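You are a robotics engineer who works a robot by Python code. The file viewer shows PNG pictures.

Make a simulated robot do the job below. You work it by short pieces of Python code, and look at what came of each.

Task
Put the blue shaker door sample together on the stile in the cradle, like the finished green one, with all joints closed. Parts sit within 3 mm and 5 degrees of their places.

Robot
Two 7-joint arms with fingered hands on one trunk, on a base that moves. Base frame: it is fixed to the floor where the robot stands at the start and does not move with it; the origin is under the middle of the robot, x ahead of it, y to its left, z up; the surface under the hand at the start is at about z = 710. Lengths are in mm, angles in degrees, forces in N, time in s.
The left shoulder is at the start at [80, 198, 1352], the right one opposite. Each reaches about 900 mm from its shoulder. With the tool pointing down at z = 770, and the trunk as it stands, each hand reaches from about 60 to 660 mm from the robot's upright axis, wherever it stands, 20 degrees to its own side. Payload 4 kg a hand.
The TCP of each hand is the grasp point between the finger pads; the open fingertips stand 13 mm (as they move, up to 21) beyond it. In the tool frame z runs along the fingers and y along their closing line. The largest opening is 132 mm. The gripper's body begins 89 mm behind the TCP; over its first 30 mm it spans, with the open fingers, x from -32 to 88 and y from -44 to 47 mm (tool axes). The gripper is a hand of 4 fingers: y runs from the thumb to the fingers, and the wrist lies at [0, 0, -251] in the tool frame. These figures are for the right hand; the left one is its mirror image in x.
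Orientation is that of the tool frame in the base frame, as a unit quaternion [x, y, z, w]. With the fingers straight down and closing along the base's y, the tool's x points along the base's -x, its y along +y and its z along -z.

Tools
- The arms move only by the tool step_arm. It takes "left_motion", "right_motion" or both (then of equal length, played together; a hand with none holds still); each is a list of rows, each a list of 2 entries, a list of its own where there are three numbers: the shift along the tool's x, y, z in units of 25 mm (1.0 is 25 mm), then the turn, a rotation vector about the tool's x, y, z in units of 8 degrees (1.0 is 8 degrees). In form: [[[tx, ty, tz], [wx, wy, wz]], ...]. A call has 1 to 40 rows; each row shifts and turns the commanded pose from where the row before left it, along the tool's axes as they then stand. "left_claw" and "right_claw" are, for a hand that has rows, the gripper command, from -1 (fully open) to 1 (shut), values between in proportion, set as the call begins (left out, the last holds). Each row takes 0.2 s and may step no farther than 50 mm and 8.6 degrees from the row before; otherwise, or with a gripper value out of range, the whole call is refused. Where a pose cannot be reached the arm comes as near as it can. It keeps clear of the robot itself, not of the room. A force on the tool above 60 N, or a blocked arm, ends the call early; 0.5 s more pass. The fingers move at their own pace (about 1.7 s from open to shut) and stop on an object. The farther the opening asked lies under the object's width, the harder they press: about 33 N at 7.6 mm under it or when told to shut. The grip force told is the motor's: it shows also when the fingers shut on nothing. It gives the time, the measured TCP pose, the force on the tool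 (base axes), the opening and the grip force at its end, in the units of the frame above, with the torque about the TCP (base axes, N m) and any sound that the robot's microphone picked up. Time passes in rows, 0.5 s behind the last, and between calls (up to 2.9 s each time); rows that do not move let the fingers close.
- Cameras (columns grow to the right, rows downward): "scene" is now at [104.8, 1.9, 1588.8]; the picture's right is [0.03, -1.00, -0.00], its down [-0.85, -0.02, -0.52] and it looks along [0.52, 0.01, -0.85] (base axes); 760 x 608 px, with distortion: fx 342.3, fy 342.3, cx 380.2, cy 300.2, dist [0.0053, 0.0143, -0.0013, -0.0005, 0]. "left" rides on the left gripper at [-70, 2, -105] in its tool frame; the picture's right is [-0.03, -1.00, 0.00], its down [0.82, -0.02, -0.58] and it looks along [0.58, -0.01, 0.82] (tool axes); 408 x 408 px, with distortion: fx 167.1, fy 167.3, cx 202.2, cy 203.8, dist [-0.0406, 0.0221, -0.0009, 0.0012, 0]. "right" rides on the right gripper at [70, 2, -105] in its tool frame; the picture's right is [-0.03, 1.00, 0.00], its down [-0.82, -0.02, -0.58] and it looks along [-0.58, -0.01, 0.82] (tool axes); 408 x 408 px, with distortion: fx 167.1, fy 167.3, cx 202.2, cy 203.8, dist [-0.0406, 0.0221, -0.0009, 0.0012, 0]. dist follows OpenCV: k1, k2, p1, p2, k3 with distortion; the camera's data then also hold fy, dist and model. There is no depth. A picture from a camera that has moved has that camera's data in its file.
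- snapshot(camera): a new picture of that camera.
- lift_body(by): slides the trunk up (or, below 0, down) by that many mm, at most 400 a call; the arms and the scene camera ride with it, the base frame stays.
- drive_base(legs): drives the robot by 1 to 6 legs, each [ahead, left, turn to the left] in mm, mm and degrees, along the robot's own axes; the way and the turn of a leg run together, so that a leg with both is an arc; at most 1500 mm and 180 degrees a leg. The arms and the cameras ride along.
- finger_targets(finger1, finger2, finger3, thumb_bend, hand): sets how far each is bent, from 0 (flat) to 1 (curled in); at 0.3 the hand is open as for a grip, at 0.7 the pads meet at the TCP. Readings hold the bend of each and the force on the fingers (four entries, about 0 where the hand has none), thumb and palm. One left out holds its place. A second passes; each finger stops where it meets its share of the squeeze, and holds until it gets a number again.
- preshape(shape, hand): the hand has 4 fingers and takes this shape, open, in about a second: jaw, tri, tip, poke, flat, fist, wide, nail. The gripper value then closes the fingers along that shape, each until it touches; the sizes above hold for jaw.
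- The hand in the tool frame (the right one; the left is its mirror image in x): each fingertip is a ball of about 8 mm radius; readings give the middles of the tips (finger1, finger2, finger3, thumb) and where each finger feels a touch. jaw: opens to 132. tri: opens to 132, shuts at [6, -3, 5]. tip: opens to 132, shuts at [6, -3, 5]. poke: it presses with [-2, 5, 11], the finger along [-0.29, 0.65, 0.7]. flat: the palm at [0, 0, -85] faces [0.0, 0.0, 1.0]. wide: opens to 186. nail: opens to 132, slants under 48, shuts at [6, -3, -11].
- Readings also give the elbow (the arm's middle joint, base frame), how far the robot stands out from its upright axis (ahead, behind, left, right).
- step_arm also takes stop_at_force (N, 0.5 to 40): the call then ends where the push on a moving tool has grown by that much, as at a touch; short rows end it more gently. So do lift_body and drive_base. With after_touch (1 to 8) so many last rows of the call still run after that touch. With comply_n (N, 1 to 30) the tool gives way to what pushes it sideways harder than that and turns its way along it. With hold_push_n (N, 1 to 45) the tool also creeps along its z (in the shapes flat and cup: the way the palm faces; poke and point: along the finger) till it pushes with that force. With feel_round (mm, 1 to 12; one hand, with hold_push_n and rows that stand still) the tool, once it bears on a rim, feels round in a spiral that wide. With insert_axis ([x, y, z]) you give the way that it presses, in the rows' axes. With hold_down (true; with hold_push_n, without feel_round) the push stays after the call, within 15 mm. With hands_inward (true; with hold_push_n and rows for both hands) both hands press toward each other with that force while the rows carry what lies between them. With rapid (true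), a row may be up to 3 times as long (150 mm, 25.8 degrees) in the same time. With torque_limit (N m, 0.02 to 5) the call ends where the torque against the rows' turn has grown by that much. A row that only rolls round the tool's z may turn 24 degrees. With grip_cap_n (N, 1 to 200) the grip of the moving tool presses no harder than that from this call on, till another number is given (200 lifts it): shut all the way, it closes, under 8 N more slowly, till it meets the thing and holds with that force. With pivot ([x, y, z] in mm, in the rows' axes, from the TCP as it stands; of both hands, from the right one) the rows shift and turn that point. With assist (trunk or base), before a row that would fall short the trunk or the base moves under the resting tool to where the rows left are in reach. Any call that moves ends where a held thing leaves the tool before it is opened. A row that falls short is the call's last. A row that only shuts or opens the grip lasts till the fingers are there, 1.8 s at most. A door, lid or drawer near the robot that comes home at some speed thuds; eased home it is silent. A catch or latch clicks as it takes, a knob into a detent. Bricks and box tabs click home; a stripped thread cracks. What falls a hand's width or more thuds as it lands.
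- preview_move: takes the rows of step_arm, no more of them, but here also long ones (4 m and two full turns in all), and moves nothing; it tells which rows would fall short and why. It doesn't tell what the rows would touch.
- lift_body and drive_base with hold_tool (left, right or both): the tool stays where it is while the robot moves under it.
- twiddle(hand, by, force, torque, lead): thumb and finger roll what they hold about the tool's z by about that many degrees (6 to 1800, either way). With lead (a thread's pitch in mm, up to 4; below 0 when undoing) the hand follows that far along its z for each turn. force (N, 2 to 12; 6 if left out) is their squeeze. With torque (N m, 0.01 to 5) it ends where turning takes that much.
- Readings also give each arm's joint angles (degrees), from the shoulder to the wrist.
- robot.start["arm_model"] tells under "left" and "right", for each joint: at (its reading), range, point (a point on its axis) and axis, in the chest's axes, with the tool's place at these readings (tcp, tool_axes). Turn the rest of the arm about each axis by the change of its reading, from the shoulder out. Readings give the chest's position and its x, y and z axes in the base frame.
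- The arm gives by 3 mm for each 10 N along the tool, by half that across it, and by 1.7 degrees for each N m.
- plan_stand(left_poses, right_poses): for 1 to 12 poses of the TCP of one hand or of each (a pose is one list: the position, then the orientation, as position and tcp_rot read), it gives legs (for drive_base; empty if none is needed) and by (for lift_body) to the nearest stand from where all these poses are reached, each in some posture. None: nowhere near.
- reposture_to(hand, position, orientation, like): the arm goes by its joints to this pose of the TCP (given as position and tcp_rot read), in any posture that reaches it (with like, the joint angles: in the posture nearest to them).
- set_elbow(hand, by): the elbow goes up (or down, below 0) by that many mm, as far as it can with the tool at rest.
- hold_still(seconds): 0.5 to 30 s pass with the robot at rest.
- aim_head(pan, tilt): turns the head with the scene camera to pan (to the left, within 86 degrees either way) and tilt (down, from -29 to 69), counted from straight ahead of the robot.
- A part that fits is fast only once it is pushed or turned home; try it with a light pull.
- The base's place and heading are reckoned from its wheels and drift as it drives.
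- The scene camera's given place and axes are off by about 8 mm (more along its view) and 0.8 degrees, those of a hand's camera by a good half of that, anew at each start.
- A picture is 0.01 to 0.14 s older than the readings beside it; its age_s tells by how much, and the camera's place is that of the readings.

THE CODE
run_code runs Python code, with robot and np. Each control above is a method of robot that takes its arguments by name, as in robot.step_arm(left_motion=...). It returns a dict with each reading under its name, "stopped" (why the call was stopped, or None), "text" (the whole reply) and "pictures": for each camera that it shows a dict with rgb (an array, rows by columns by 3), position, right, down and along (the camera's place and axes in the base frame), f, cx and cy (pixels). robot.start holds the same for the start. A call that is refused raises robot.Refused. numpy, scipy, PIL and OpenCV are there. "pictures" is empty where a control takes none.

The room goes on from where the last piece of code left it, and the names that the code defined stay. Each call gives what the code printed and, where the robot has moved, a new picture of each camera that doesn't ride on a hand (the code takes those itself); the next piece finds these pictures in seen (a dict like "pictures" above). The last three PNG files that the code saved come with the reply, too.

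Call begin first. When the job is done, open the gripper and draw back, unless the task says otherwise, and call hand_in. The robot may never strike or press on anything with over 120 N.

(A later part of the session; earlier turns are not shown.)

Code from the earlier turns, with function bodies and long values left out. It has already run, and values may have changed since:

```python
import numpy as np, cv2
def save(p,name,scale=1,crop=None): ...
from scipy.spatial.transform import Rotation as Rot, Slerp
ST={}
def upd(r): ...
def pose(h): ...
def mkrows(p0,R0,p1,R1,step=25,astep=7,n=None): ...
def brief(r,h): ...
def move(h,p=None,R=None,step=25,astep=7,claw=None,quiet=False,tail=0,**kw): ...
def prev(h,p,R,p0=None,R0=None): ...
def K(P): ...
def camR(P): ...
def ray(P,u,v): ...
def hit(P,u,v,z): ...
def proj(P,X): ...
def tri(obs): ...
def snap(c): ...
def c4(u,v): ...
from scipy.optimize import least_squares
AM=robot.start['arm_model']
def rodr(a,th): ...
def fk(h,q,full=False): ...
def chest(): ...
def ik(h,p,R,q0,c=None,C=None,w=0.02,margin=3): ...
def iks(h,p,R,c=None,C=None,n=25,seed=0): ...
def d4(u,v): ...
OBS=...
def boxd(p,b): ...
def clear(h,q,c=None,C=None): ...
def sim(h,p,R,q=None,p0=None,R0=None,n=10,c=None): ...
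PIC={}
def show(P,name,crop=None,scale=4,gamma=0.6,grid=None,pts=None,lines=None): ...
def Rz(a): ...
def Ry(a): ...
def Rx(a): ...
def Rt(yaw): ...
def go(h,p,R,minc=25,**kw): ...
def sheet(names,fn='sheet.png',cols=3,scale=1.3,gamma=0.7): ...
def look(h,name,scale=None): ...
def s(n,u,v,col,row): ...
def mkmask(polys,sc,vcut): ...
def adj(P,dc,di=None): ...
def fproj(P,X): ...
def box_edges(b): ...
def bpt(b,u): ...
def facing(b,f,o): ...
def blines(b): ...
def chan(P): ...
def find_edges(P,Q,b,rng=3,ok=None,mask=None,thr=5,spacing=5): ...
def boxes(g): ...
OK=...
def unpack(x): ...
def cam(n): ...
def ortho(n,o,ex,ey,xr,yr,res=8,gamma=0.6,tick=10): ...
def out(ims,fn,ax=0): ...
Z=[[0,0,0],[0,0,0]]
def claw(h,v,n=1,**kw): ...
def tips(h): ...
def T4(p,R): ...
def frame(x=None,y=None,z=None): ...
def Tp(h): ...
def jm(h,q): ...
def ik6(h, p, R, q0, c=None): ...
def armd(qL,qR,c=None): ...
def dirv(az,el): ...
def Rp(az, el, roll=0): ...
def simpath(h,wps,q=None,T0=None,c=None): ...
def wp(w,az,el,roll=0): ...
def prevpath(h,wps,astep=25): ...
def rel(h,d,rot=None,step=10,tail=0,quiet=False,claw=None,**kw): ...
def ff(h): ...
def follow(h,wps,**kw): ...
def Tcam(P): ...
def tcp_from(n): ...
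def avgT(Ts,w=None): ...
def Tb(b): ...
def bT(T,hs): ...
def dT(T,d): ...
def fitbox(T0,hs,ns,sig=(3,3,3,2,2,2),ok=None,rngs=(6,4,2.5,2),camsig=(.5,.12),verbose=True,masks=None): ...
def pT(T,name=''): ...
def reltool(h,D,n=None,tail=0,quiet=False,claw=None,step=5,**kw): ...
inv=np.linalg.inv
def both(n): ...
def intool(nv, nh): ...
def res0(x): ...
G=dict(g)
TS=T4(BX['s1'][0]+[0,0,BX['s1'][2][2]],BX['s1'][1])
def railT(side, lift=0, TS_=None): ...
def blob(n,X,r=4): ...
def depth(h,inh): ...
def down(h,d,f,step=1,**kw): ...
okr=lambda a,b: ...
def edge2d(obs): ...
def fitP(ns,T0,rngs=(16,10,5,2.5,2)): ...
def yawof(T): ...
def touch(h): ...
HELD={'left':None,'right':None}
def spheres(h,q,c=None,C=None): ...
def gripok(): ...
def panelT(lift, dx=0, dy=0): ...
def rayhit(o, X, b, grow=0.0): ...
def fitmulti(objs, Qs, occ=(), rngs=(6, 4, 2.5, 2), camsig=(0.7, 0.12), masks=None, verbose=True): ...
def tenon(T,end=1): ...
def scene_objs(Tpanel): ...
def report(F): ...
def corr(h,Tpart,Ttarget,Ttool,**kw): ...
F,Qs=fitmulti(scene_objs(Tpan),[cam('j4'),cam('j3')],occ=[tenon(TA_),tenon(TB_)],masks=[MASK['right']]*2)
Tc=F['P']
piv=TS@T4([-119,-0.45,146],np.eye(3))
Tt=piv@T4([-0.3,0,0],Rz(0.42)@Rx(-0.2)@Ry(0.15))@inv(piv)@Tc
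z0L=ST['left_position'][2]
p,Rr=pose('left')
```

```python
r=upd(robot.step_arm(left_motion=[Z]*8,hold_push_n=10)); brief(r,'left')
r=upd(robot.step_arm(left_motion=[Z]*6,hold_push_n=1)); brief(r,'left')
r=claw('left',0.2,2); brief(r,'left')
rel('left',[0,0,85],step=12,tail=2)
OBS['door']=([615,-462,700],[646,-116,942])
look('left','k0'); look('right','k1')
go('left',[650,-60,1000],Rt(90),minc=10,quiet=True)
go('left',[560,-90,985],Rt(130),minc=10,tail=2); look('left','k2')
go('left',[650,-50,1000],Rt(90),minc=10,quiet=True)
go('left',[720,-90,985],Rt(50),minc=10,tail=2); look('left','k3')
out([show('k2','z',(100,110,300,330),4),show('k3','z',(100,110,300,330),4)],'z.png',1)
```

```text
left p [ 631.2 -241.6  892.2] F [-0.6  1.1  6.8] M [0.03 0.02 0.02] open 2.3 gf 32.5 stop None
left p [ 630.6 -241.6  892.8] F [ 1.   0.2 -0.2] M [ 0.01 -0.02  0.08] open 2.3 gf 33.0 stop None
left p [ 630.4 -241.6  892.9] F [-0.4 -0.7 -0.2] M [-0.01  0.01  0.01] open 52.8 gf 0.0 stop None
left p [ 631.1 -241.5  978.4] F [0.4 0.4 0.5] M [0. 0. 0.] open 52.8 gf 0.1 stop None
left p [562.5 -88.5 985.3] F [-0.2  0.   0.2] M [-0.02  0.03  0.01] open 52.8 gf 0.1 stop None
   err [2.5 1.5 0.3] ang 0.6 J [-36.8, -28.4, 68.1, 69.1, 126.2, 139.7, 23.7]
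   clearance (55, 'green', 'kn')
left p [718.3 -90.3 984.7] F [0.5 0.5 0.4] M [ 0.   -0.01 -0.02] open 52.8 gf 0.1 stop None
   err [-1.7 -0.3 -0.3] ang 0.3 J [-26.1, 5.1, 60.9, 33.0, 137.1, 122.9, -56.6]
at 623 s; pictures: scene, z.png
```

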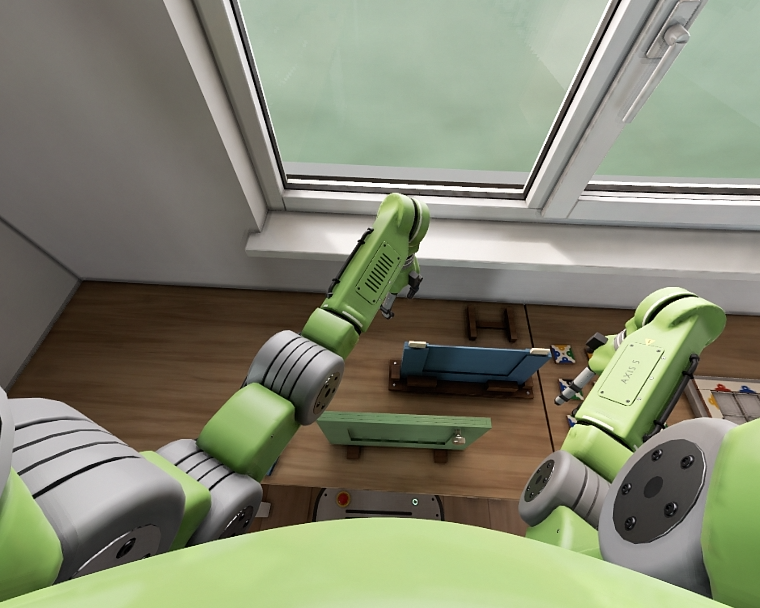

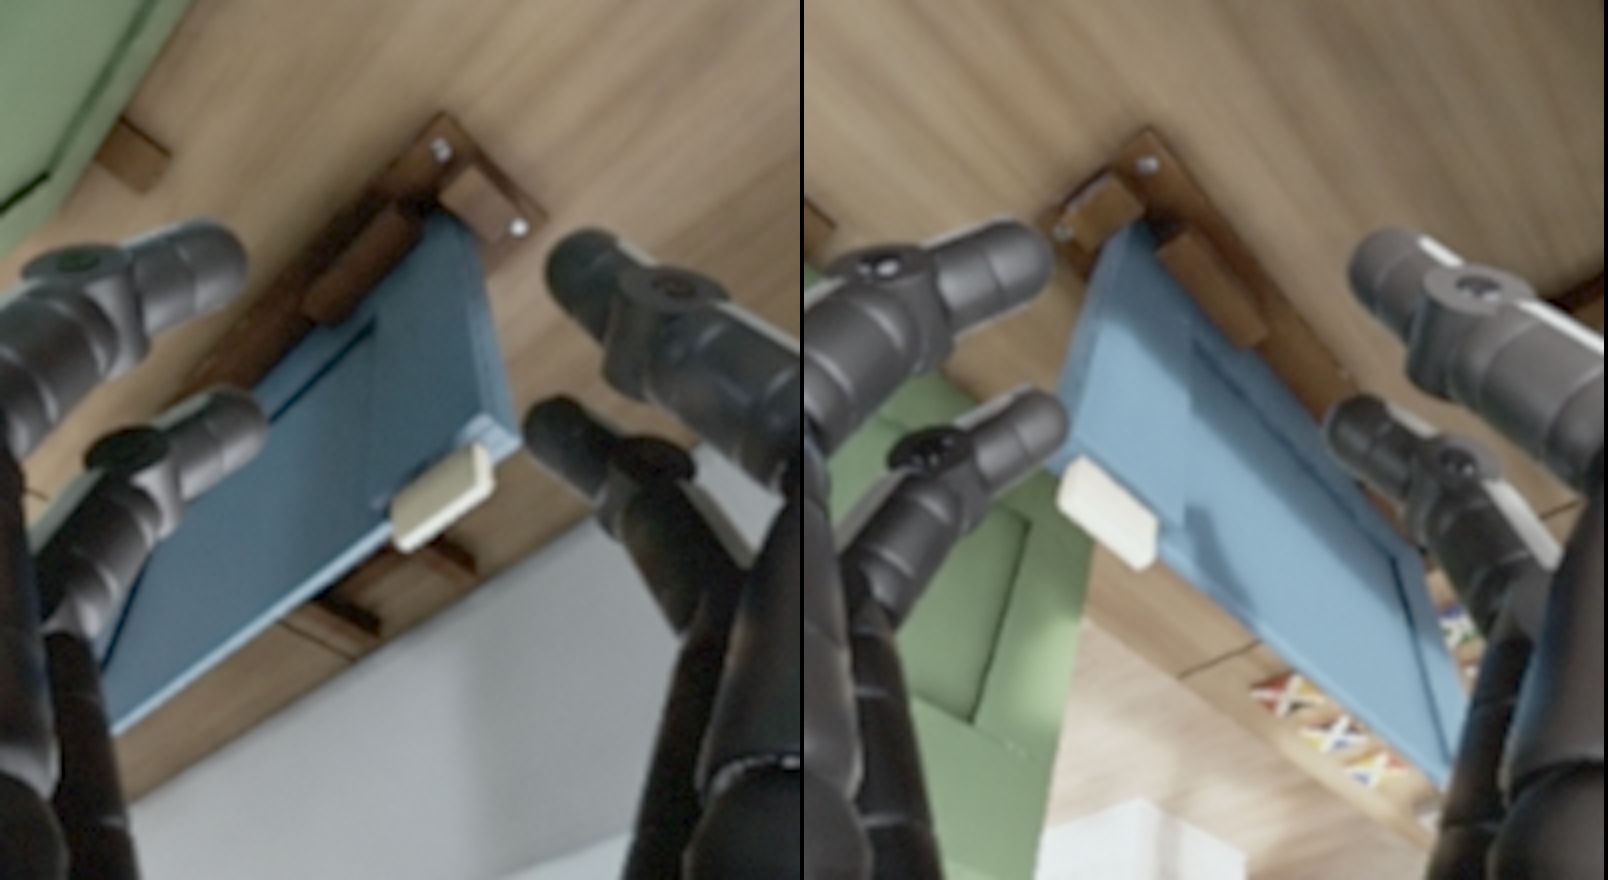

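```python
HS=[170,28,10]
T2s=T4([G['s2x'],G['s2y'],720.3],Rz(G['s2a']))
gLS=T4([-45,0,5],frame(x=[-1,0,0],z=[0,0,-1]))
Tg=T2s@gLS; print(Tg[:3,3])
for k in('stile2','stile2b'): OBS.pop(k)
go('right',[620,-520,1040],Rt(60),quiet=True)
go('left',[660,120,960],Rt(40),quiet=True,claw=-0.27)
go('left',[Tg[0,3],Tg[1,3],830],Tg[:3,:3],quiet=True)
go('left',[Tg[0,3],Tg[1,3],770],Tg[:3,:3],tail=2)
look('left','m0')
T2s,Qs=fitbox(T2s,HS,['m0','c4','c5'],sig=(3,3,.3,.1,.1,2),ok=OK['s2']); pT(T2s)
show(Qs[0],'z',None,2,lines=blines(bT(T2s,HS)))
HELD['left']=(inv(gLS),HS,10)
WS=[([600,235,900],Rt(0)),wp([545,235,1150],40,-65,40),wp([510,230,1075],50,-35,60),wp([490,225,1005],48,0,75),wp([480,225,975],20,15,90),wp([476,225,975],-5,12,90),([710,140,985],Rp(-20,0,90))]
qL=simpath('left',WS,None,([Tg[0,3],Tg[1,3],770],Tg[:3,:3])); _=prevpath('left',WS)
HELD['left']=None
```

```text
[583.41 220.26 725.3 ]
left p [584.7 219.4 768. ] F [-0.7 -0.3  0.1] M [ 0.04  0.06 -0.01] open 81.5 gf 0.1 stop None
   err [ 1.29 -0.86 -2.  ] ang 0.2 J [17.3, -26.3, 57.4, 40.5, 155.4, 85.0, -149.0]
fit d [-0.03  0.08 -0.14  0.   -0.    0.04] sd [0.67 0.51 0.26 0.1  0.1  0.1 ] [(174, 0.07), (252, 0.24)]
 [626.39 207.01 720.16] X [0.955, -0.296, 0.0] Y [0.296, 0.955, 0.0] Z [-0.0, -0.0, 1.0]
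sim left [600. 235. 900.] q [  19.  -36.   77.   49.  145.  109. -144.] maxerr 0 {'sill': (48, 'part'), 'wall': (67, 'part'), 'table': (61, 'part')}
sim left [626.26 303.19 922.52] q [  22.  -46.   72.   66.  149.   81. -134.] maxerr 0 {'sill': (8, 'part'), 'wall': (50, 'part')}
sim left [642.16 387.5  931.03] q [  24.  -43.   56.   70.  132.   43. -115.] maxerr 0 {'sill': (9, 'part'), 'wall': (50, 'part')}
sim left [ 657.95  411.53 1005.  ] q [ 25. -25.  18.  85.  56.  30. -54.] maxerr 0 {'sill': (25, 'part'), 'wall': (59, 'part')}
sim left [ 707.83  307.92 1039.96] q [ 26. -18.   5.  87. -21.  37.   2.] maxerr 0 {'green': (74, 'fa'), 'sill': (55, 'part')}
sim left [ 720.58  203.6  1027.19] q [ 27. -20.   7.  86. -62.  49.  35.] maxerr 0 {'green': (76, 'fa'), 'sill': (66, 'part')}
sim left [710. 140. 985.] q [ 27. -22.  10.  87. -91.  57.  54.] maxerr 0 {'green': (77, 'fa'), 'railB': (44, 'part'), 'door': (44, 'part')}
12 every row is in reach
at 631 s; pictures: scene, z.png
```

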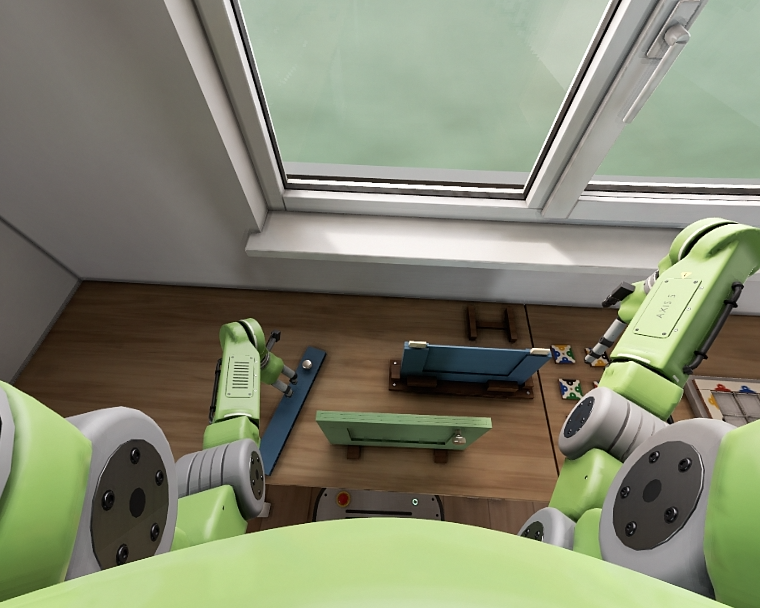

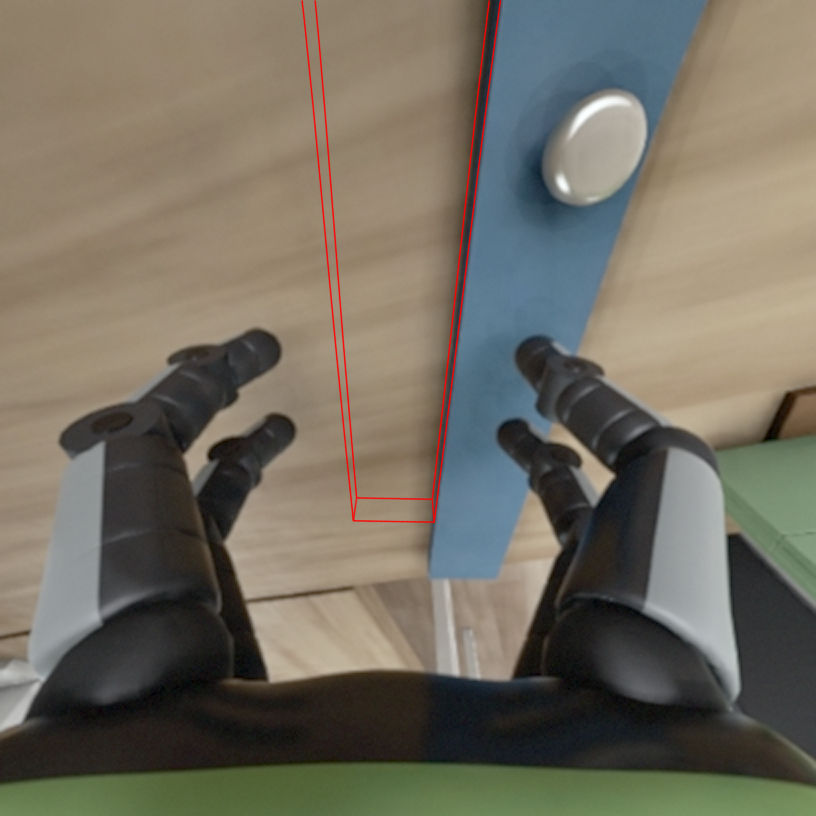

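```python
Q=cam('m0')
for n,u,v,z in[('near R',498/2,578/2,730.3),('near L',430/2,578/2,730.3),('knob',595/2,148/2,755)]: print(n,hit(Q,u,v,z))
go('left',[570,200,860],Rt(0),tail=2); look('left','m1')
go('left',[560,200,870],Rt(72),tail=2); look('left','m2')
nr=hit(Q,249,289,730.3); nl=hit(Q,215,289,730.3)
T0=T4((nr+nl)/2+170*T2s[:3,0]-[0,0,10],T2s[:3,:3])
T2n,Qs=fitbox(T0,HS,['m0','m1','m2'],sig=(8,5,.3,.1,.1,3),ok=OK['s2'],rngs=(10,6,3,2)); pT(T2n); print(yawof(T2n))
out([show(Q,'z',None,1.4,lines=blines(bT(T2n,HS))) for Q in Qs],'z.png',1)
out([show(cam('p0'),'z2',None,1.5,lines=blines(bT(T2n,HS))),show(cam('c4'),'z2',None,1.5,lines=blines(bT(T2n,HS)))],'z2.png',1)
```

```text
near R [365.54 195.52 730.3 ]
near L [381.51 249.97 730.3 ]
knob [642.68 143.29 755.  ]
left p [572.5 201.2 862. ] F [0.2 0.5 0.3] M [0.02 0.01 0.02] open 81.5 gf 0.1 stop None
   err [2.5 1.2 2. ] ang 0.3 J [14.6, -41.3, 67.7, 65.2, 143.8, 111.5, -141.2]
left p [557.  199.  869.2] F [ 1.  -0.1  0.3] M [ 0.01 -0.02  0.01] open 81.5 gf 0.1 stop None
   err [-3.  -1.  -0.8] ang 0.3 J [14.8, -40.2, 60.3, 75.3, 140.4, 117.4, -72.2]
fit d [-0.02  1.17 -0.17  0.01  0.05  0.28] sd [0.56 0.42 0.24 0.1  0.09 0.09] [(181, 0.27), (261, 0.06), (213, 0.3)]
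 [536.24 173.58 720.13] X [0.957, -0.291, -0.001] Y [0.291, 0.957, 0.0] Z [0.001, -0.0, 1.0]
-16.92080452539774
at 636 s; pictures: scene, z.png, z2.png
```

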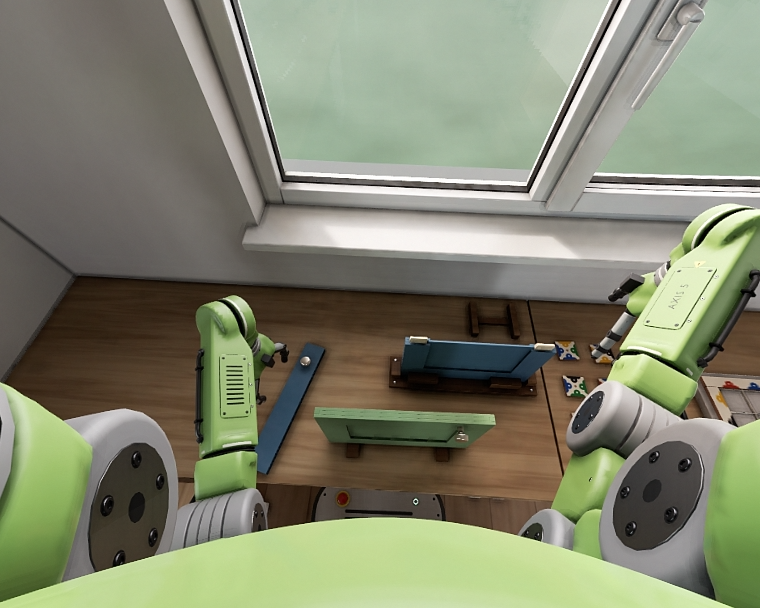

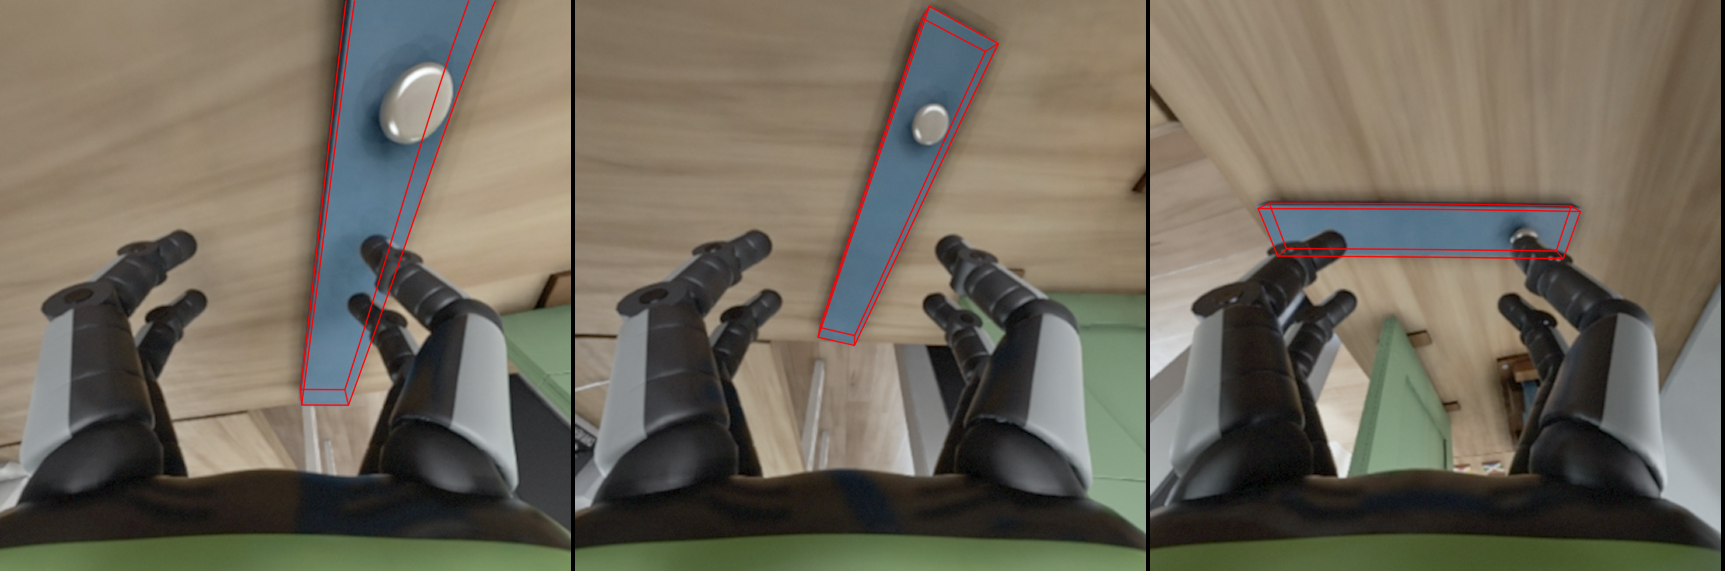

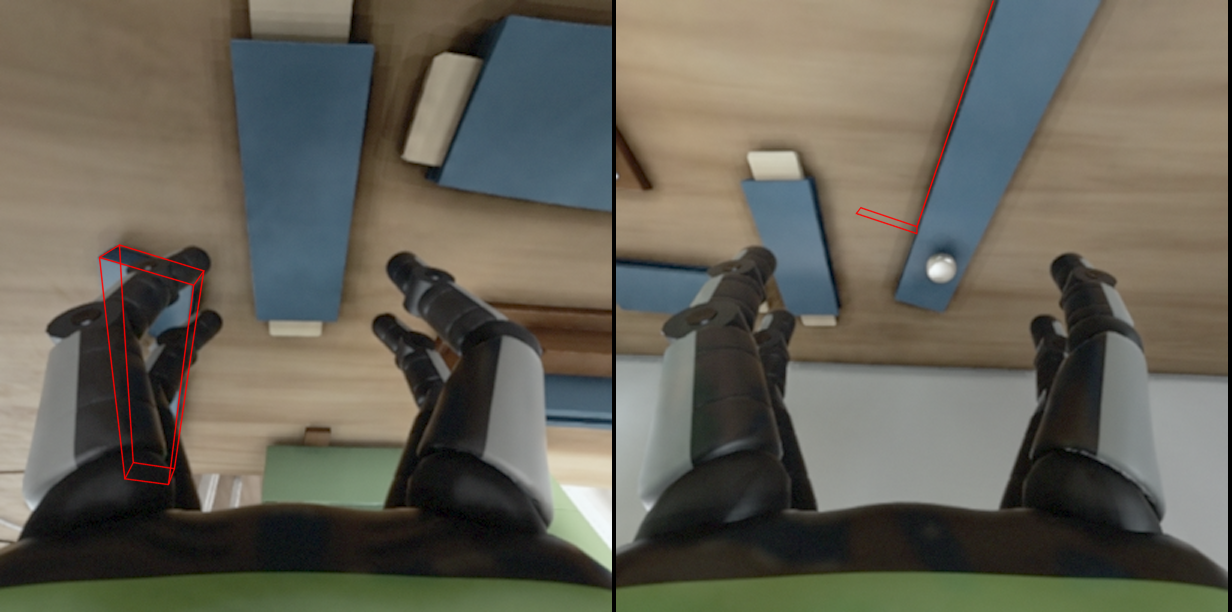

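```python
print({k:ST[k] for k in ST if k not in ('text','pictures')})
look('left','k0'); look('scene','k0s')
out([show(PIC['k0'],'z',None,2,0.8)],'z.png')
```

```text
{'stopped': None, 't': 635.8, 'left_position': [557.0, 199.0, 869.2], 'left_tcp_rot': [-0.589, 0.808, 0.002, 0.0], 'left_force': [1.0, -0.1, 0.3], 'left_moment': [0.01, -0.02, 0.01], 'left_opening': 81.5, 'left_grasp_force': 0.1, 'left_shape': 'jaw', 'left_bend': [0.45, 0.45, 0.45, 0.46], 'left_finger forces': [0.0, 0.0, 0.1, 0.0, 0.0, 0.2], 'left_fingertips': [[-18.1, 49.0, 5.0], [17.6, 50.3, 3.9], [18.1, -49.6, 5.8], [-18.8, -50.6, 5.0]], 'left_joint angles': [14.8, -40.2, 60.3, 75.3, 140.4, 117.4, -72.2], 'left_elbow': [257.9, 119.4, 1128.2], 'right_position': [620.0, -517.8, 1038.8], 'right_tcp_rot': [-0.502, 0.865, 0.001, 0.001], 'right_force': [-1.2, 0.9, 1.0], 'right_moment': [0.0, 0.01, -0.02], 'right_opening': 131.9, 'right_grasp_force': 0.1, 'right_shape': 'jaw', 'right_bend': [0.3, 0.3, 0.3, 0.3], 'right_finger forces': [0.1, 0.0, 0.1, 0.0, 0.0, 0.0], 'right_fingertips': [[17.7, 74.8, 5.0], [-18.6, 74.7, 5.4], [-18.6, -74.0, 5.2], [18.9, -74.4, 4.9]], 'right_joint angles': [36.1, -17.1, 90.3, 35.6, 126.6, 139.5, -59.8], 'right_elbow': [375.2, -343.5, 1229.1], 'trunk travel left (down, up)': [-812.0, 28.0], 'robot x, y, heading': [197.5, -72.8, 0.0], 'stands out': [509.0, 275.0, 365.0, 533.0], 'chest position': [197.0, -73.6, 1401.9], 'chest axes': [[1.0, 0.0005, -0.0013], [-0.0005, 1.0, 0.0005], [0.0013, -0.0005, 1.0]], 'head pan, tilt': [1.6, 58.7], 'arm_model': {'left': {'at': [-14.33, -44.36, 76.45, 81.52, 118.07, 150.16, -137.61], 'range': [[-107.0, 107.0], [-66.0, 124.0], [-26.0, 95.0], [2.0, 147.0], [-164.0, 164.0], [-164.0, 164.0], [-172.0, 172.0]], 'point': [[78.8, 197.7, 100.2], [78.9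, 197.7, 0.2], [-34.8, 226.7, -120.0], [81.3, 197.1, -243.0], [182.0, 171.4, -236.9], [366.1, 124.3, -153.6], [366.2, 124.3, -223.6]], 'axis': [[-0.0008, 0.0001, 1.0], [-0.2474, -0.9689, -0.0001], [-0.2474, -0.9689, -0.0001], [-0.2474, -0.9689, -0.0001], [-0.8875, 0.2267, -0.4012], [-0.6401, 0.584, 0.4992], [-0.001, 0.0005, 1.0]], 'slides': [False, False, False, False, False, False, False], 'tcp': [366.4, 124.2, -405.0], 'tool_axes': [[-1.0, -0.0001, -0.001], [-0.0001, 1.0, -0.0005], [0.001, -0.0005, -1.0]]}, 'right': {'at': [-4.22, -59.37, 93.19, 84.24, 105.82, 163.87, 20.05], 'range': [[-107.0, 107.0], [-66.0, 124.0], [-26.0, 95.0], [2.0, 147.0], [-164.0, 164.0], [-164.0, 164.0], [-172.0, 172.0]], 'point': [[78.8, -197.4, 100.3], [78.9, -197.4, 0.2], [-65.1, -208.1, -85.5], [58.0, -199.0, -204.8], [160.8, -191.4, -190.6], [343.4, -177.9, -92.9], [343.4, -177.9, -162.9]], 'axis': [[0.0008, -0.0001, -1.0], [0.0737, -0.9973, 0.0002], [0.0737, -0.9973, 0.0002], [0.0737, -0.9973, 0.0002], [0.8797, 0.065, 0.4711], [0.814, 0.2968, -0.4993], [0.0011, 0.0, -1.0]], 'slides': [False, False, False, False, False, False, False], 'tcp': [343.6, -177.9, -344.2], 'tool_axes': [[-1.0, 0.0, -0.0011], [0.0, 1.0, 0.0], [0.0011, 0.0, -1.0]]}}, 'left hand out of reach, approached as far as the arm can': "row 5 (row 5: the arm would meet the robot's body; short by 15.0 mm and 0.0 degrees)", "left joints allow a turn about the tool's z of": [0.0, -250.0], 'right hand out of reach, approached as far as the arm can': 'row 8 (row 8: joint 5 at its end (1 is at the shoulder); short by 26.0 mm and 5.0 degrees)', "right joints allow a turn about the tool's z of": [250.0, -120.0], 'left_mean force': [-0.6, -0.02, 0.34], 'right_mean force': [-0.07, 0.28, 0.42], 'stopped in row 11 (left hand)': "the force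 on the tool changed by as much as was asked; the commanded pose now lies on the row's line, as far along as the tool got", 'left_touch': [[-19.6, 3.3, 4.5], [17.4, 3.3, 3.5], [18.6, -3.3, 5.1], [-18.1, -1.9, 4.0]], 'right_touch': [[17.5, 77.7, -5.9], [-18.4, 78.3, -5.9], [-17.5, -77.1, -5.1], [19.4, -77.0, -6.3]], 'stopped in row 10 (left hand)': "the force on the tool changed by as much as was asked; the commanded pose now lies on the row's line, as far along as the tool got", 'stopped in row 5 (right hand)': "the force on the tool changed by as much as was asked; the commanded pose now lies on the row's line, as far along as the tool got", 'stopped in row 16 (right hand)': "the force on the tool changed by as much as was asked; the commanded pose now lies on the row's line, as far along as the tool got", 'stopped in row 30 (right hand)': "the force on the tool changed by as much as was asked; the commanded pose now lies on the row's line, as far along as the tool got", 'stopped in row 4 (left hand)': "the force on the tool changed by as much as was asked; the commanded pose now lies on the row's line, as far along as the tool got"}
at 636 s; pictures: z.png
```

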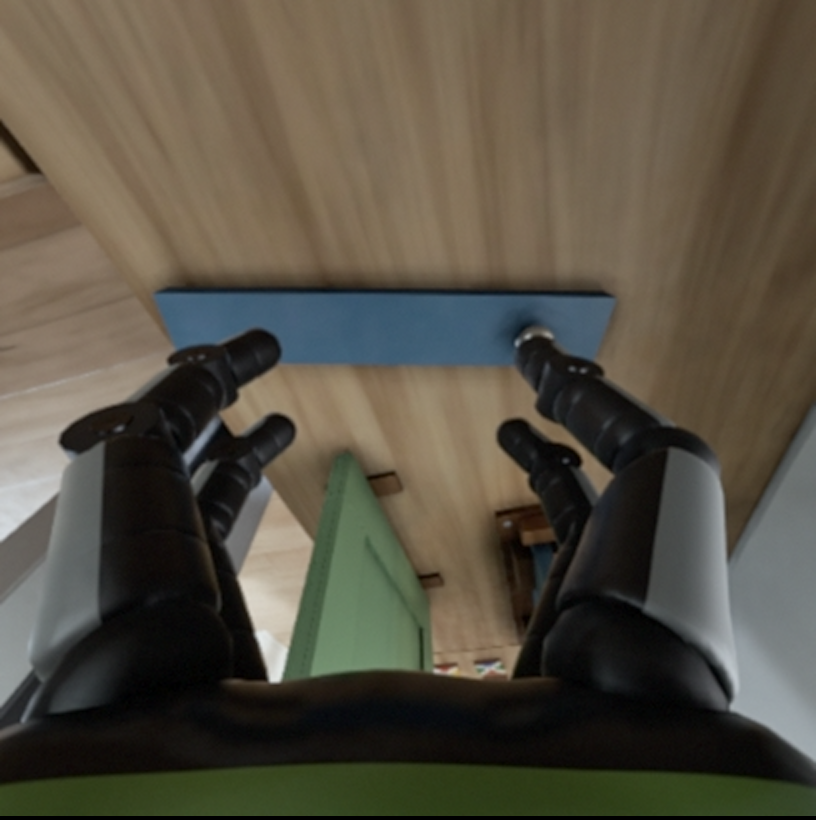

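```python
Tg=T2n@gLS; print(Tg[:3,3],yawof(T2n) if 'yawof' in globals() else '')
Rg=Tg[:3,:3]
print(np.round(Rg,2),np.round(Rt(-17),2))
q=simpath('left',[([500,190,860],Rt(30)),([493,187,830],Rg),([493,187,765],Rg),([493,187,724],Rg)])
prevpath('left',[([500,190,860],Rt(30)),([493,187,830],Rg),([493,187,765],Rg),([493,187,724],Rg)])
out([show(PIC['k0s'],'z',None,1.5,0.8)],'z.png')
```

```text
[493.2  186.67 725.17] -16.92080452539774
[[-0.96  0.29 -0.  ]
 [ 0.29  0.96  0.  ]
 [ 0.    0.   -1.  ]] [[-0.96  0.29  0.  ]
 [ 0.29  0.96  0.  ]
 [ 0.    0.   -1.  ]]
sim left [500. 190. 860.] q [  16.  -54.   64.   81.  144.  111. -112.] maxerr 0 {'green': (67, 'kn')}
sim left [493. 187. 830.] q [  16.  -55.   64.   76.  148.  102. -155.] maxerr 0 {'green': (53, 'kn')}
sim left [493. 187. 765.] q [  16.  -46.   55.   68.  153.   91. -150.] maxerr 0 {'green': (54, 'kn')}
sim left [493. 187. 724.] q [  16.  -40.   49.   62.  156.   83. -147.] maxerr 0 {'green': (54, 'kn'), 'table': (42, 'kn')}
6 every row is in reach
at 636 s; pictures: scene, z.png
```

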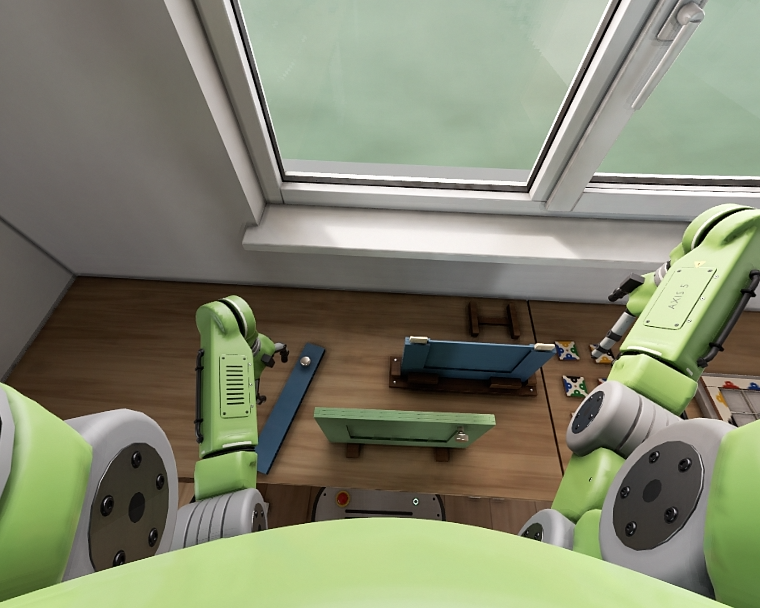

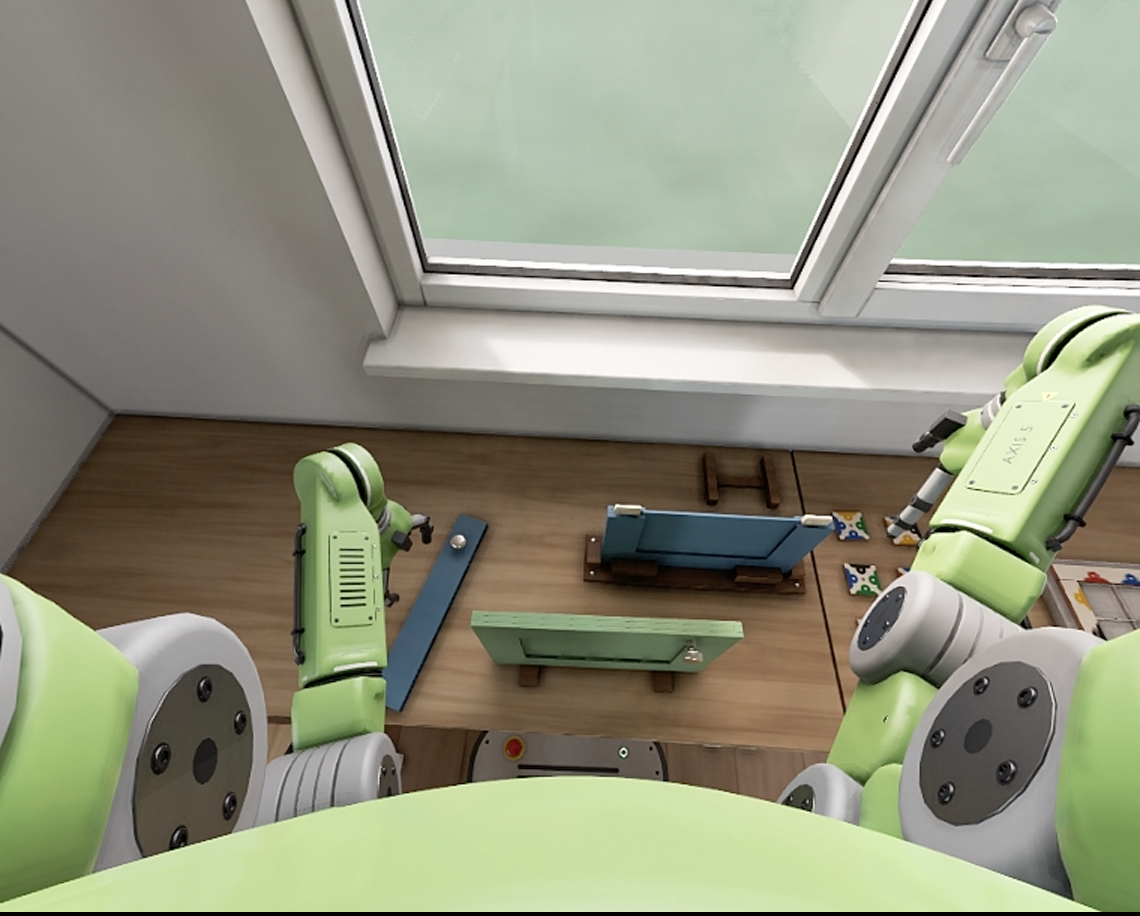

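```python
follow('left',[([500,190,860],Rt(30)),([493,187,810],Rg)],claw=-0.27)
look('left','k1')
Tf,Qs=fitbox(T2n,HS,['k0','k1'],sig=(4,4,.5,.2,.2,2),ok=None)
print(Tf[:3,3],yawof(Tf))
out([show(Qs[1],'z',None,2.2,0.8,lines=blines(bT(Tf,HS)))],'z.png')
```

```text
left p [555.2 198.8 868.9] F [-0.4 -0.2  0.5] M [-0.01 -0.03  0.03] open 81.5 gf 0.0 stop stopped in row 2 (left hand): the arm was blocked (arm near the robot's body); the commanded pose is now the measured one
   err [55.2  8.8  8.9] ang 40.2 J [14.7, -40.5, 60.3, 74.4, 141.1, 116.0, -73.1]
Traceback (most recent call last):
  File "code102", line 1, in <module>
    follow('left',[([500,190,860],Rt(30)),([493,187,810],Rg)],claw=-0.27)
    ~~~~~~^^^^^^^^^^^^^^^^^^^^^^^^^^^^^^^^^^^^^^^^^^^^^^^^^^^^^^^^^^^^^^^
  File "code30", line 7, in follow
    if r['stopped'] or np.linalg.norm(pp-p)>8 or Rot.from_matrix(RR.T@R).magnitude()>0.04: raise Exception('short: '+str(r['stopped']))
                                                                                           ^^^^^^^^^^^^^^^^^^^^^^^^^^^^^^^^^^^^^^^^^^^^
Exception: short: stopped in row 2 (left hand): the arm was blocked (arm near the robot's body); the commanded pose is now the measured one
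at 637 s; pictures: scene
```

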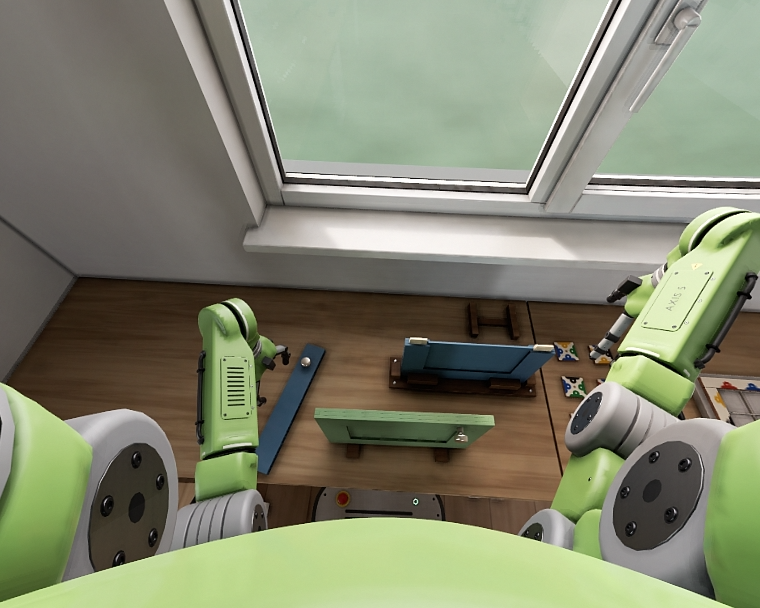

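```python
print(ST.get('text'))
r=upd(robot.hold_still(seconds=0.5)); print(r['text'])
```

```text
None
t: 637.1
left_position: [553.6, 199.1, 871.2]
left_tcp_rot: [-0.575, 0.818, 0.004, -0.001]
left_force: [-0.3, 0.9, 0.4]
left_mean force: [-0.38, -0.08, -0.2]
left_moment: [-0.02, -0.01, -0.01]
left_opening: 81.5
left_grasp_force: 0.0
left_shape: jaw
left_bend: [0.45, 0.45, 0.45, 0.46]
left_finger forces: [0.0, 0.1, 0.0, 0.0, 0.1, 0.0]
left_fingertips: [[-18.1, 49.0, 5.0], [17.6, 50.3, 3.9], [18.1, -49.6, 5.8], [-18.8, -50.6, 5.0]]
left_joint angles: [14.8, -40.7, 60.4, 74.6, 141.1, 116.0, -73.3]
left_elbow: [256.0, 119.2, 1135.0]
right_position: [619.8, -517.8, 1038.9]
right_tcp_rot: [-0.502, 0.865, 0.001, 0.001]
right_force: [-0.4, 0.3, 0.5]
right_mean force: [0.22, 0.29, 0.25]
right_moment: [0.02, -0.03, 0.01]
right_opening: 131.9
right_grasp_force: 0.1
right_shape: jaw
right_bend: [0.3, 0.3, 0.3, 0.3]
right_finger forces: [0.0, 0.0, 0.1, 0.1, 0.0, 0.0]
right_fingertips: [[17.7, 74.8, 5.0], [-18.6, 74.7, 5.4], [-18.6, -74.0, 5.2], [18.9, -74.4, 4.9]]
right_joint angles: [36.1, -17.2, 89.3, 36.2, 127.2, 138.6, -59.2]
right_elbow: [375.8, -346.2, 1228.6]
trunk travel left (down, up): [-814.0, 26.0]
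robot x, y, heading: [197.5, -72.8, 0.0]
stands out: [509.0, 275.0, 364.0, 533.0]
chest position: [198.2, -73.7, 1407.2]
chest axes: [[1.0, 0.0005, -0.0011], [-0.0005, 1.0, 0.0005], [0.0011, -0.0005, 1.0]]
head pan, tilt: [1.6, 58.7]
stops so far: 1
at 637 s; pictures: scene
```

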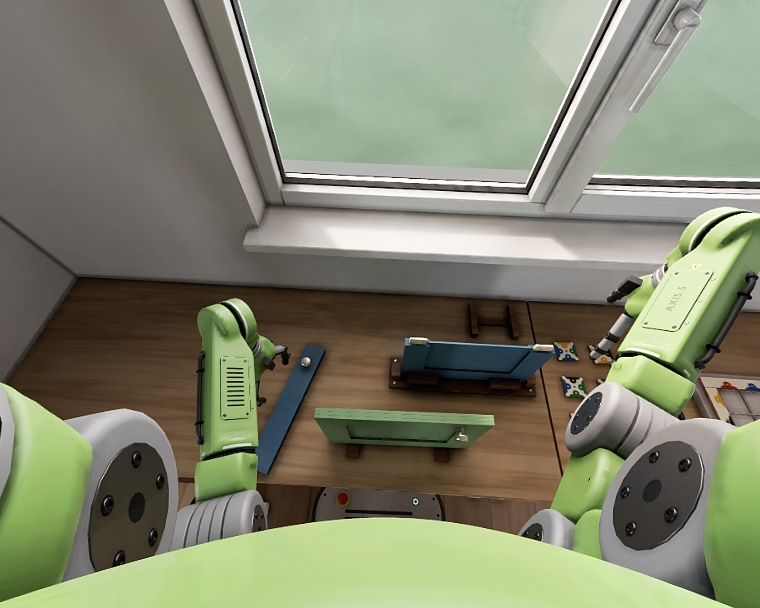

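```python
def family(h,p,R,q0,c=None,j2s=range(-60,61,10)):
    if c is None: c,C=chest()
    else: C=np.eye(3)
    res=[]
    for j2 in j2s:
        rg=np.array(AM[h]['range'],float); idx=[0,2,3,4,5,6]
        def f(x):
            q=np.zeros(7); q[1]=j2; q[idx]=x
            P,RR=fk(h,q); return np.r_[c+C@P-p,300*Rot.from_matrix(R@(C@RR).T).as_rotvec()]
        s=least_squares(f,np.clip(np.array(q0)[idx],rg[idx,0]+1,rg[idx,1]-1),bounds=(rg[idx,0],rg[idx,1]))
        q=np.zeros(7); q[1]=j2; q[idx]=s.x
        P,RR,pts,axs=fk(h,q,True)
        print(j2,np.round(q),'err %.0f'%np.linalg.norm(s.fun),'J3pt',np.round(pts[2]),'J4pt',np.round(pts[3]))
family('left',*pose('left'),ST['left_joint angles'])
print()
family('left',np.array([493,187,725.]),Rg,[16,-40,49,62,156,83,-147])
print()
family('left',np.array([493,187,800.]),Rg,[16,-40,49,62,156,83,-147])
```

```text
-60 [ 15. -60.  95.  46. 150.  96. -64.] err 9 J3pt [-62. 161. -84.] J4pt [  60.  193. -201.]
-50 [ 15. -50.  79.  59. 146. 107. -69.] err 0 J3pt [ -45.  165. -108.] J4pt [  64.  194. -237.]
-40 [ 15. -40.  59.  76. 140. 117. -74.] err 0 J3pt [ -25.  170. -129.] J4pt [  60.  193. -276.]
-30 [ 15. -30.  40.  90. 135. 125. -79.] err 0 J3pt [  -2.  176. -145.] J4pt [  61.  193. -304.]
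-20 [ 15. -20.  22. 103. 131. 132. -83.] err 0 J3pt [  23.  183. -158.] J4pt [  63.  193. -325.]
-10 [ 15. -10.   3. 114. 129. 136. -86.] err 0 J3pt [  51.  190. -165.] J4pt [  65.  194. -336.]
0 [ 15.   0. -17. 124. 128. 137. -86.] err 0 J3pt [  79.  198. -168.] J4pt [  65.  194. -339.]
10 [ 15.  10. -26. 123. 124. 143. -91.] err 25 J3pt [ 107.  205. -165.] J4pt [  96.  202. -337.]
20 [ 15.  20. -26. 112. 115. 153. -99.] err 71 J3pt [ 135.  212. -158.] J4pt [ 152.  217. -328.]
30 [  15.   30.  -26.   98.  113.  155. -101.] err 116 J3pt [ 160.  219. -145.] J4pt [ 206.  231. -310.]
40 [ 15.  40. -26.  78. 122. 144. -92.] err 156 J3pt [ 183.  225. -128.] J4pt [ 257.  245. -283.]
50 [ 15.  50. -26.  52. 137. 123. -77.] err 185 J3pt [ 203.  230. -108.] J4pt [ 301.  256. -246.]
60 [ 15.  60. -14.   2. 155.  84. -58.] err 190 J3pt [220. 235. -84.] J4pt [ 361.  272. -174.]

-60 [  16.  -60.   94.   19.  164.   59. -139.] err 25 J3pt [-61. 158. -84.] J4pt [  58.  192. -203.]
-50 [  16.  -50.   85.   19.  163.   64. -140.] err 0 J3pt [ -45.  162. -108.] J4pt [  77.  197. -224.]
-40 [  16.  -40.   48.   61.  156.   82. -147.] err 0 J3pt [ -25.  168. -129.] J4pt [  33.  184. -289.]
-30 [  16.  -30.   26.   79.  154.   89. -149.] err 0 J3pt [  -2.  174. -145.] J4pt [  22.  181. -315.]
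-20 [  16.  -20.    5.   92.  152.   93. -151.] err 0 J3pt [  24.  182. -158.] J4pt [  17.  180. -329.]
-10 [  16.  -10.  -15.  103.  152.   93. -151.] err 0 J3pt [  51.  190. -165.] J4pt [  16.  179. -333.]
0 [  16.    0.  -26.  103.  151.   96. -152.] err 19 J3pt [  79.  198. -168.] J4pt [  40.  186. -334.]
10 [  16.   10.  -26.   91.  150.   99. -153.] err 62 J3pt [ 107.  206. -165.] J4pt [  96.  203. -337.]
20 [  16.   20.  -26.   75.  151.   97. -152.] err 101 J3pt [ 134.  214. -158.] J4pt [ 152.  219. -328.]
30 [  16.   30.  -26.   54.  155.   86. -148.] err 129 J3pt [ 160.  221. -145.] J4pt [ 206.  234. -310.]
40 [  15.   40.  -12.    2.  164.   51. -133.] err 138 J3pt [ 184.  225. -128.] J4pt [ 292.  253. -259.]
50 [  14.   50.  -26.    2.  164.   44. -128.] err 131 J3pt [ 204.  228. -108.] J4pt [ 302.  252. -246.]
60 [  16.   60.  -26.    2.  163.   64. -140.] err 152 J3pt [219. 238. -84.] J4pt [ 338.  272. -203.]

-60 [  16.  -60.   80.   53.  155.   86. -148.] err 0 J3pt [-61. 157. -84.] J4pt [  26.  182. -230.]
-50 [  16.  -50.   58.   72.  151.   96. -152.] err 0 J3pt [ -45.  162. -108.] J4pt [  12.  178. -269.]
-40 [  16.  -40.   38.   87.  148.  104. -156.] err 0 J3pt [ -25.  168. -129.] J4pt [   6.  176. -297.]
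-30 [  16.  -30.   19.  100.  145.  109. -158.] err 0 J3pt [  -2.  174. -145.] J4pt [   3.  176. -317.]
-20 [  16.  -20.    0.  111.  144.  112. -159.] err 0 J3pt [  24.  182. -158.] J4pt [   2.  175. -328.]
-10 [  16.  -10.  -20.  121.  143.  112. -160.] err 0 J3pt [  51.  190. -165.] J4pt [   1.  175. -329.]
0 [  16.    0.  -26.  118.  140.  118. -163.] err 31 J3pt [  79.  198. -168.] J4pt [  40.  186. -334.]
10 [  16.   10.  -26.  108.  136.  126. -167.] err 76 J3pt [ 107.  206. -165.] J4pt [  96.  203. -337.]
20 [  16.   20.  -26.   93.  135.  127. -168.] err 119 J3pt [ 134.  214. -158.] J4pt [ 152.  219. -328.]
30 [  16.   30.  -26.   74.  139.  120. -164.] err 158 J3pt [ 160.  221. -145.] J4pt [ 206.  234. -310.]
40 [  16.   40.  -26.   49.  148.  103. -155.] err 184 J3pt [ 183.  228. -128.] J4pt [ 255.  249. -283.]
50 [  16.   50.  -17.    2.  162.   65. -141.] err 186 J3pt [ 203.  233. -108.] J4pt [ 321.  268. -228.]
60 [  16.   60.  -26.    2.  162.   67. -141.] err 181 J3pt [219. 238. -84.] J4pt [ 338.  273. -203.]
at 637 s; pictures: none, as the robot has not moved
```

```python
r=upd(robot.set_elbow(hand='left',by=-45)); brief(r,'left'); print(ST['left_joint angles'],ST['left_elbow'],ST['chest position'])
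print([l for l in r['text'].split('\n') if 'elbow' in l])
prevpath('left',[([555,199,820],Rt(30)),([520,190,790],Rg),([493,187,765],Rg),([493,187,724],Rg)])
```

```text
left p [553.7 199.1 871.1] F [ 1.3 -0.6  0.7] M [-0.01  0.02  0.  ] open 81.5 gf 0.0 stop None
[14.8, -40.6, 60.1, 75.9, 140.2, 117.6, -74.2] [256.4, 122.0, 1129.9] [198.2, -73.0, 1402.7]
['left_elbow: [256.4, 122.0, 1129.9]', 'right_elbow: [376.3, -343.8, 1226.8]']
6 every row is in reach
at 638 s; pictures: scene
```

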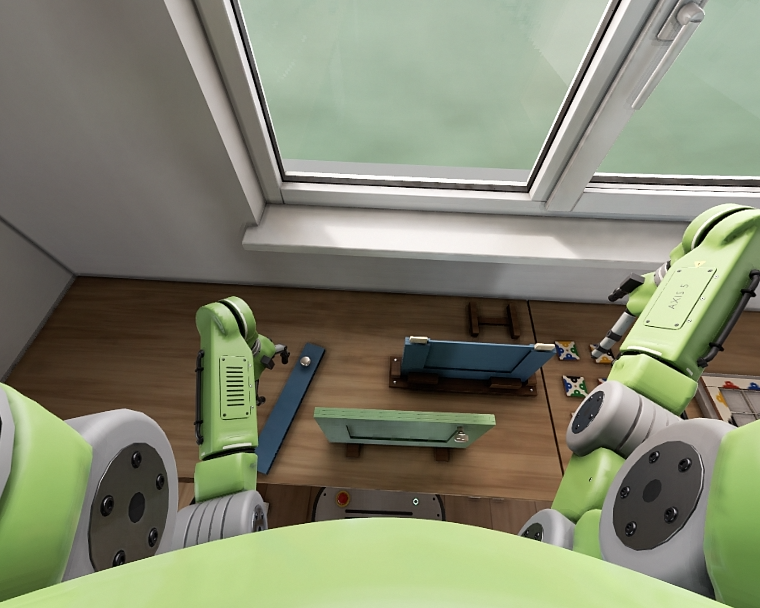

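```python
print(r['text'][:300]); print(r['text'][-300:])
go('left',[610,180,870],Rt(45))
print(ST['left_elbow'])
r=upd(robot.set_elbow(hand='left',by=-45)); brief(r,'left'); print(ST['left_joint angles'],ST['left_elbow'],ST['chest position'])
print(r['text'][-300:])
```

```text
t: 638.0
left_position: [553.7, 199.1, 871.1]
left_tcp_rot: [-0.575, 0.818, 0.004, -0.001]
left_force: [1.3, -0.6, 0.7]
left_moment: [-0.01, 0.02, 0.0]
left_opening: 81.5
left_grasp_force: 0.0
left_shape: jaw
left_bend: [0.45, 0.45, 0.45, 0.46]
left_finger forces: [0.1, 0.0, 0.0, 0.1, 0.0, 0.0]
left
26.8]
trunk travel left (down, up): [-814.0, 26.0]
robot x, y, heading: [197.5, -72.8, 0.0]
stands out: [509.0, 275.0, 364.0, 533.0]
chest position: [198.2, -73.0, 1402.7]
chest axes: [[1.0, 0.0005, -0.0013], [-0.0005, 1.0, 0.0005], [0.0013, -0.0005, 1.0]]
head pan, tilt: [1.6, 58.7]
stops so far: 1
left p [612.5 177.7 869.9] F [-0.3 -0.5  0.8] M [0.01 0.02 0.02] open 81.5 gf 0.1 stop None
   err [ 2.5 -2.3 -0.1] ang 0.1 J [9.3, -30.1, 60.2, 63.9, 141.8, 115.2, -92.6]
[308.5, 130.7, 1134.0]
left p [612.3 178.2 870.3] F [-0.8 -0.3 -0.5] M [-0.03 -0.02 -0.02] open 81.5 gf 0.1 stop None
[9.4, -30.1, 60.1, 65.3, 140.9, 117.0, -93.6] [304.3, 132.2, 1131.0] [199.7, -73.4, 1401.5]
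28.7]
trunk travel left (down, up): [-820.0, 20.0]
robot x, y, heading: [197.5, -72.8, 0.0]
stands out: [509.0, 275.0, 328.0, 533.0]
chest position: [199.7, -73.4, 1401.5]
chest axes: [[1.0, 0.0005, -0.0015], [-0.0005, 1.0, 0.0005], [0.0015, -0.0005, 1.0]]
head pan, tilt: [1.6, 58.7]
stops so far: 1
at 640 s; pictures: scene
```

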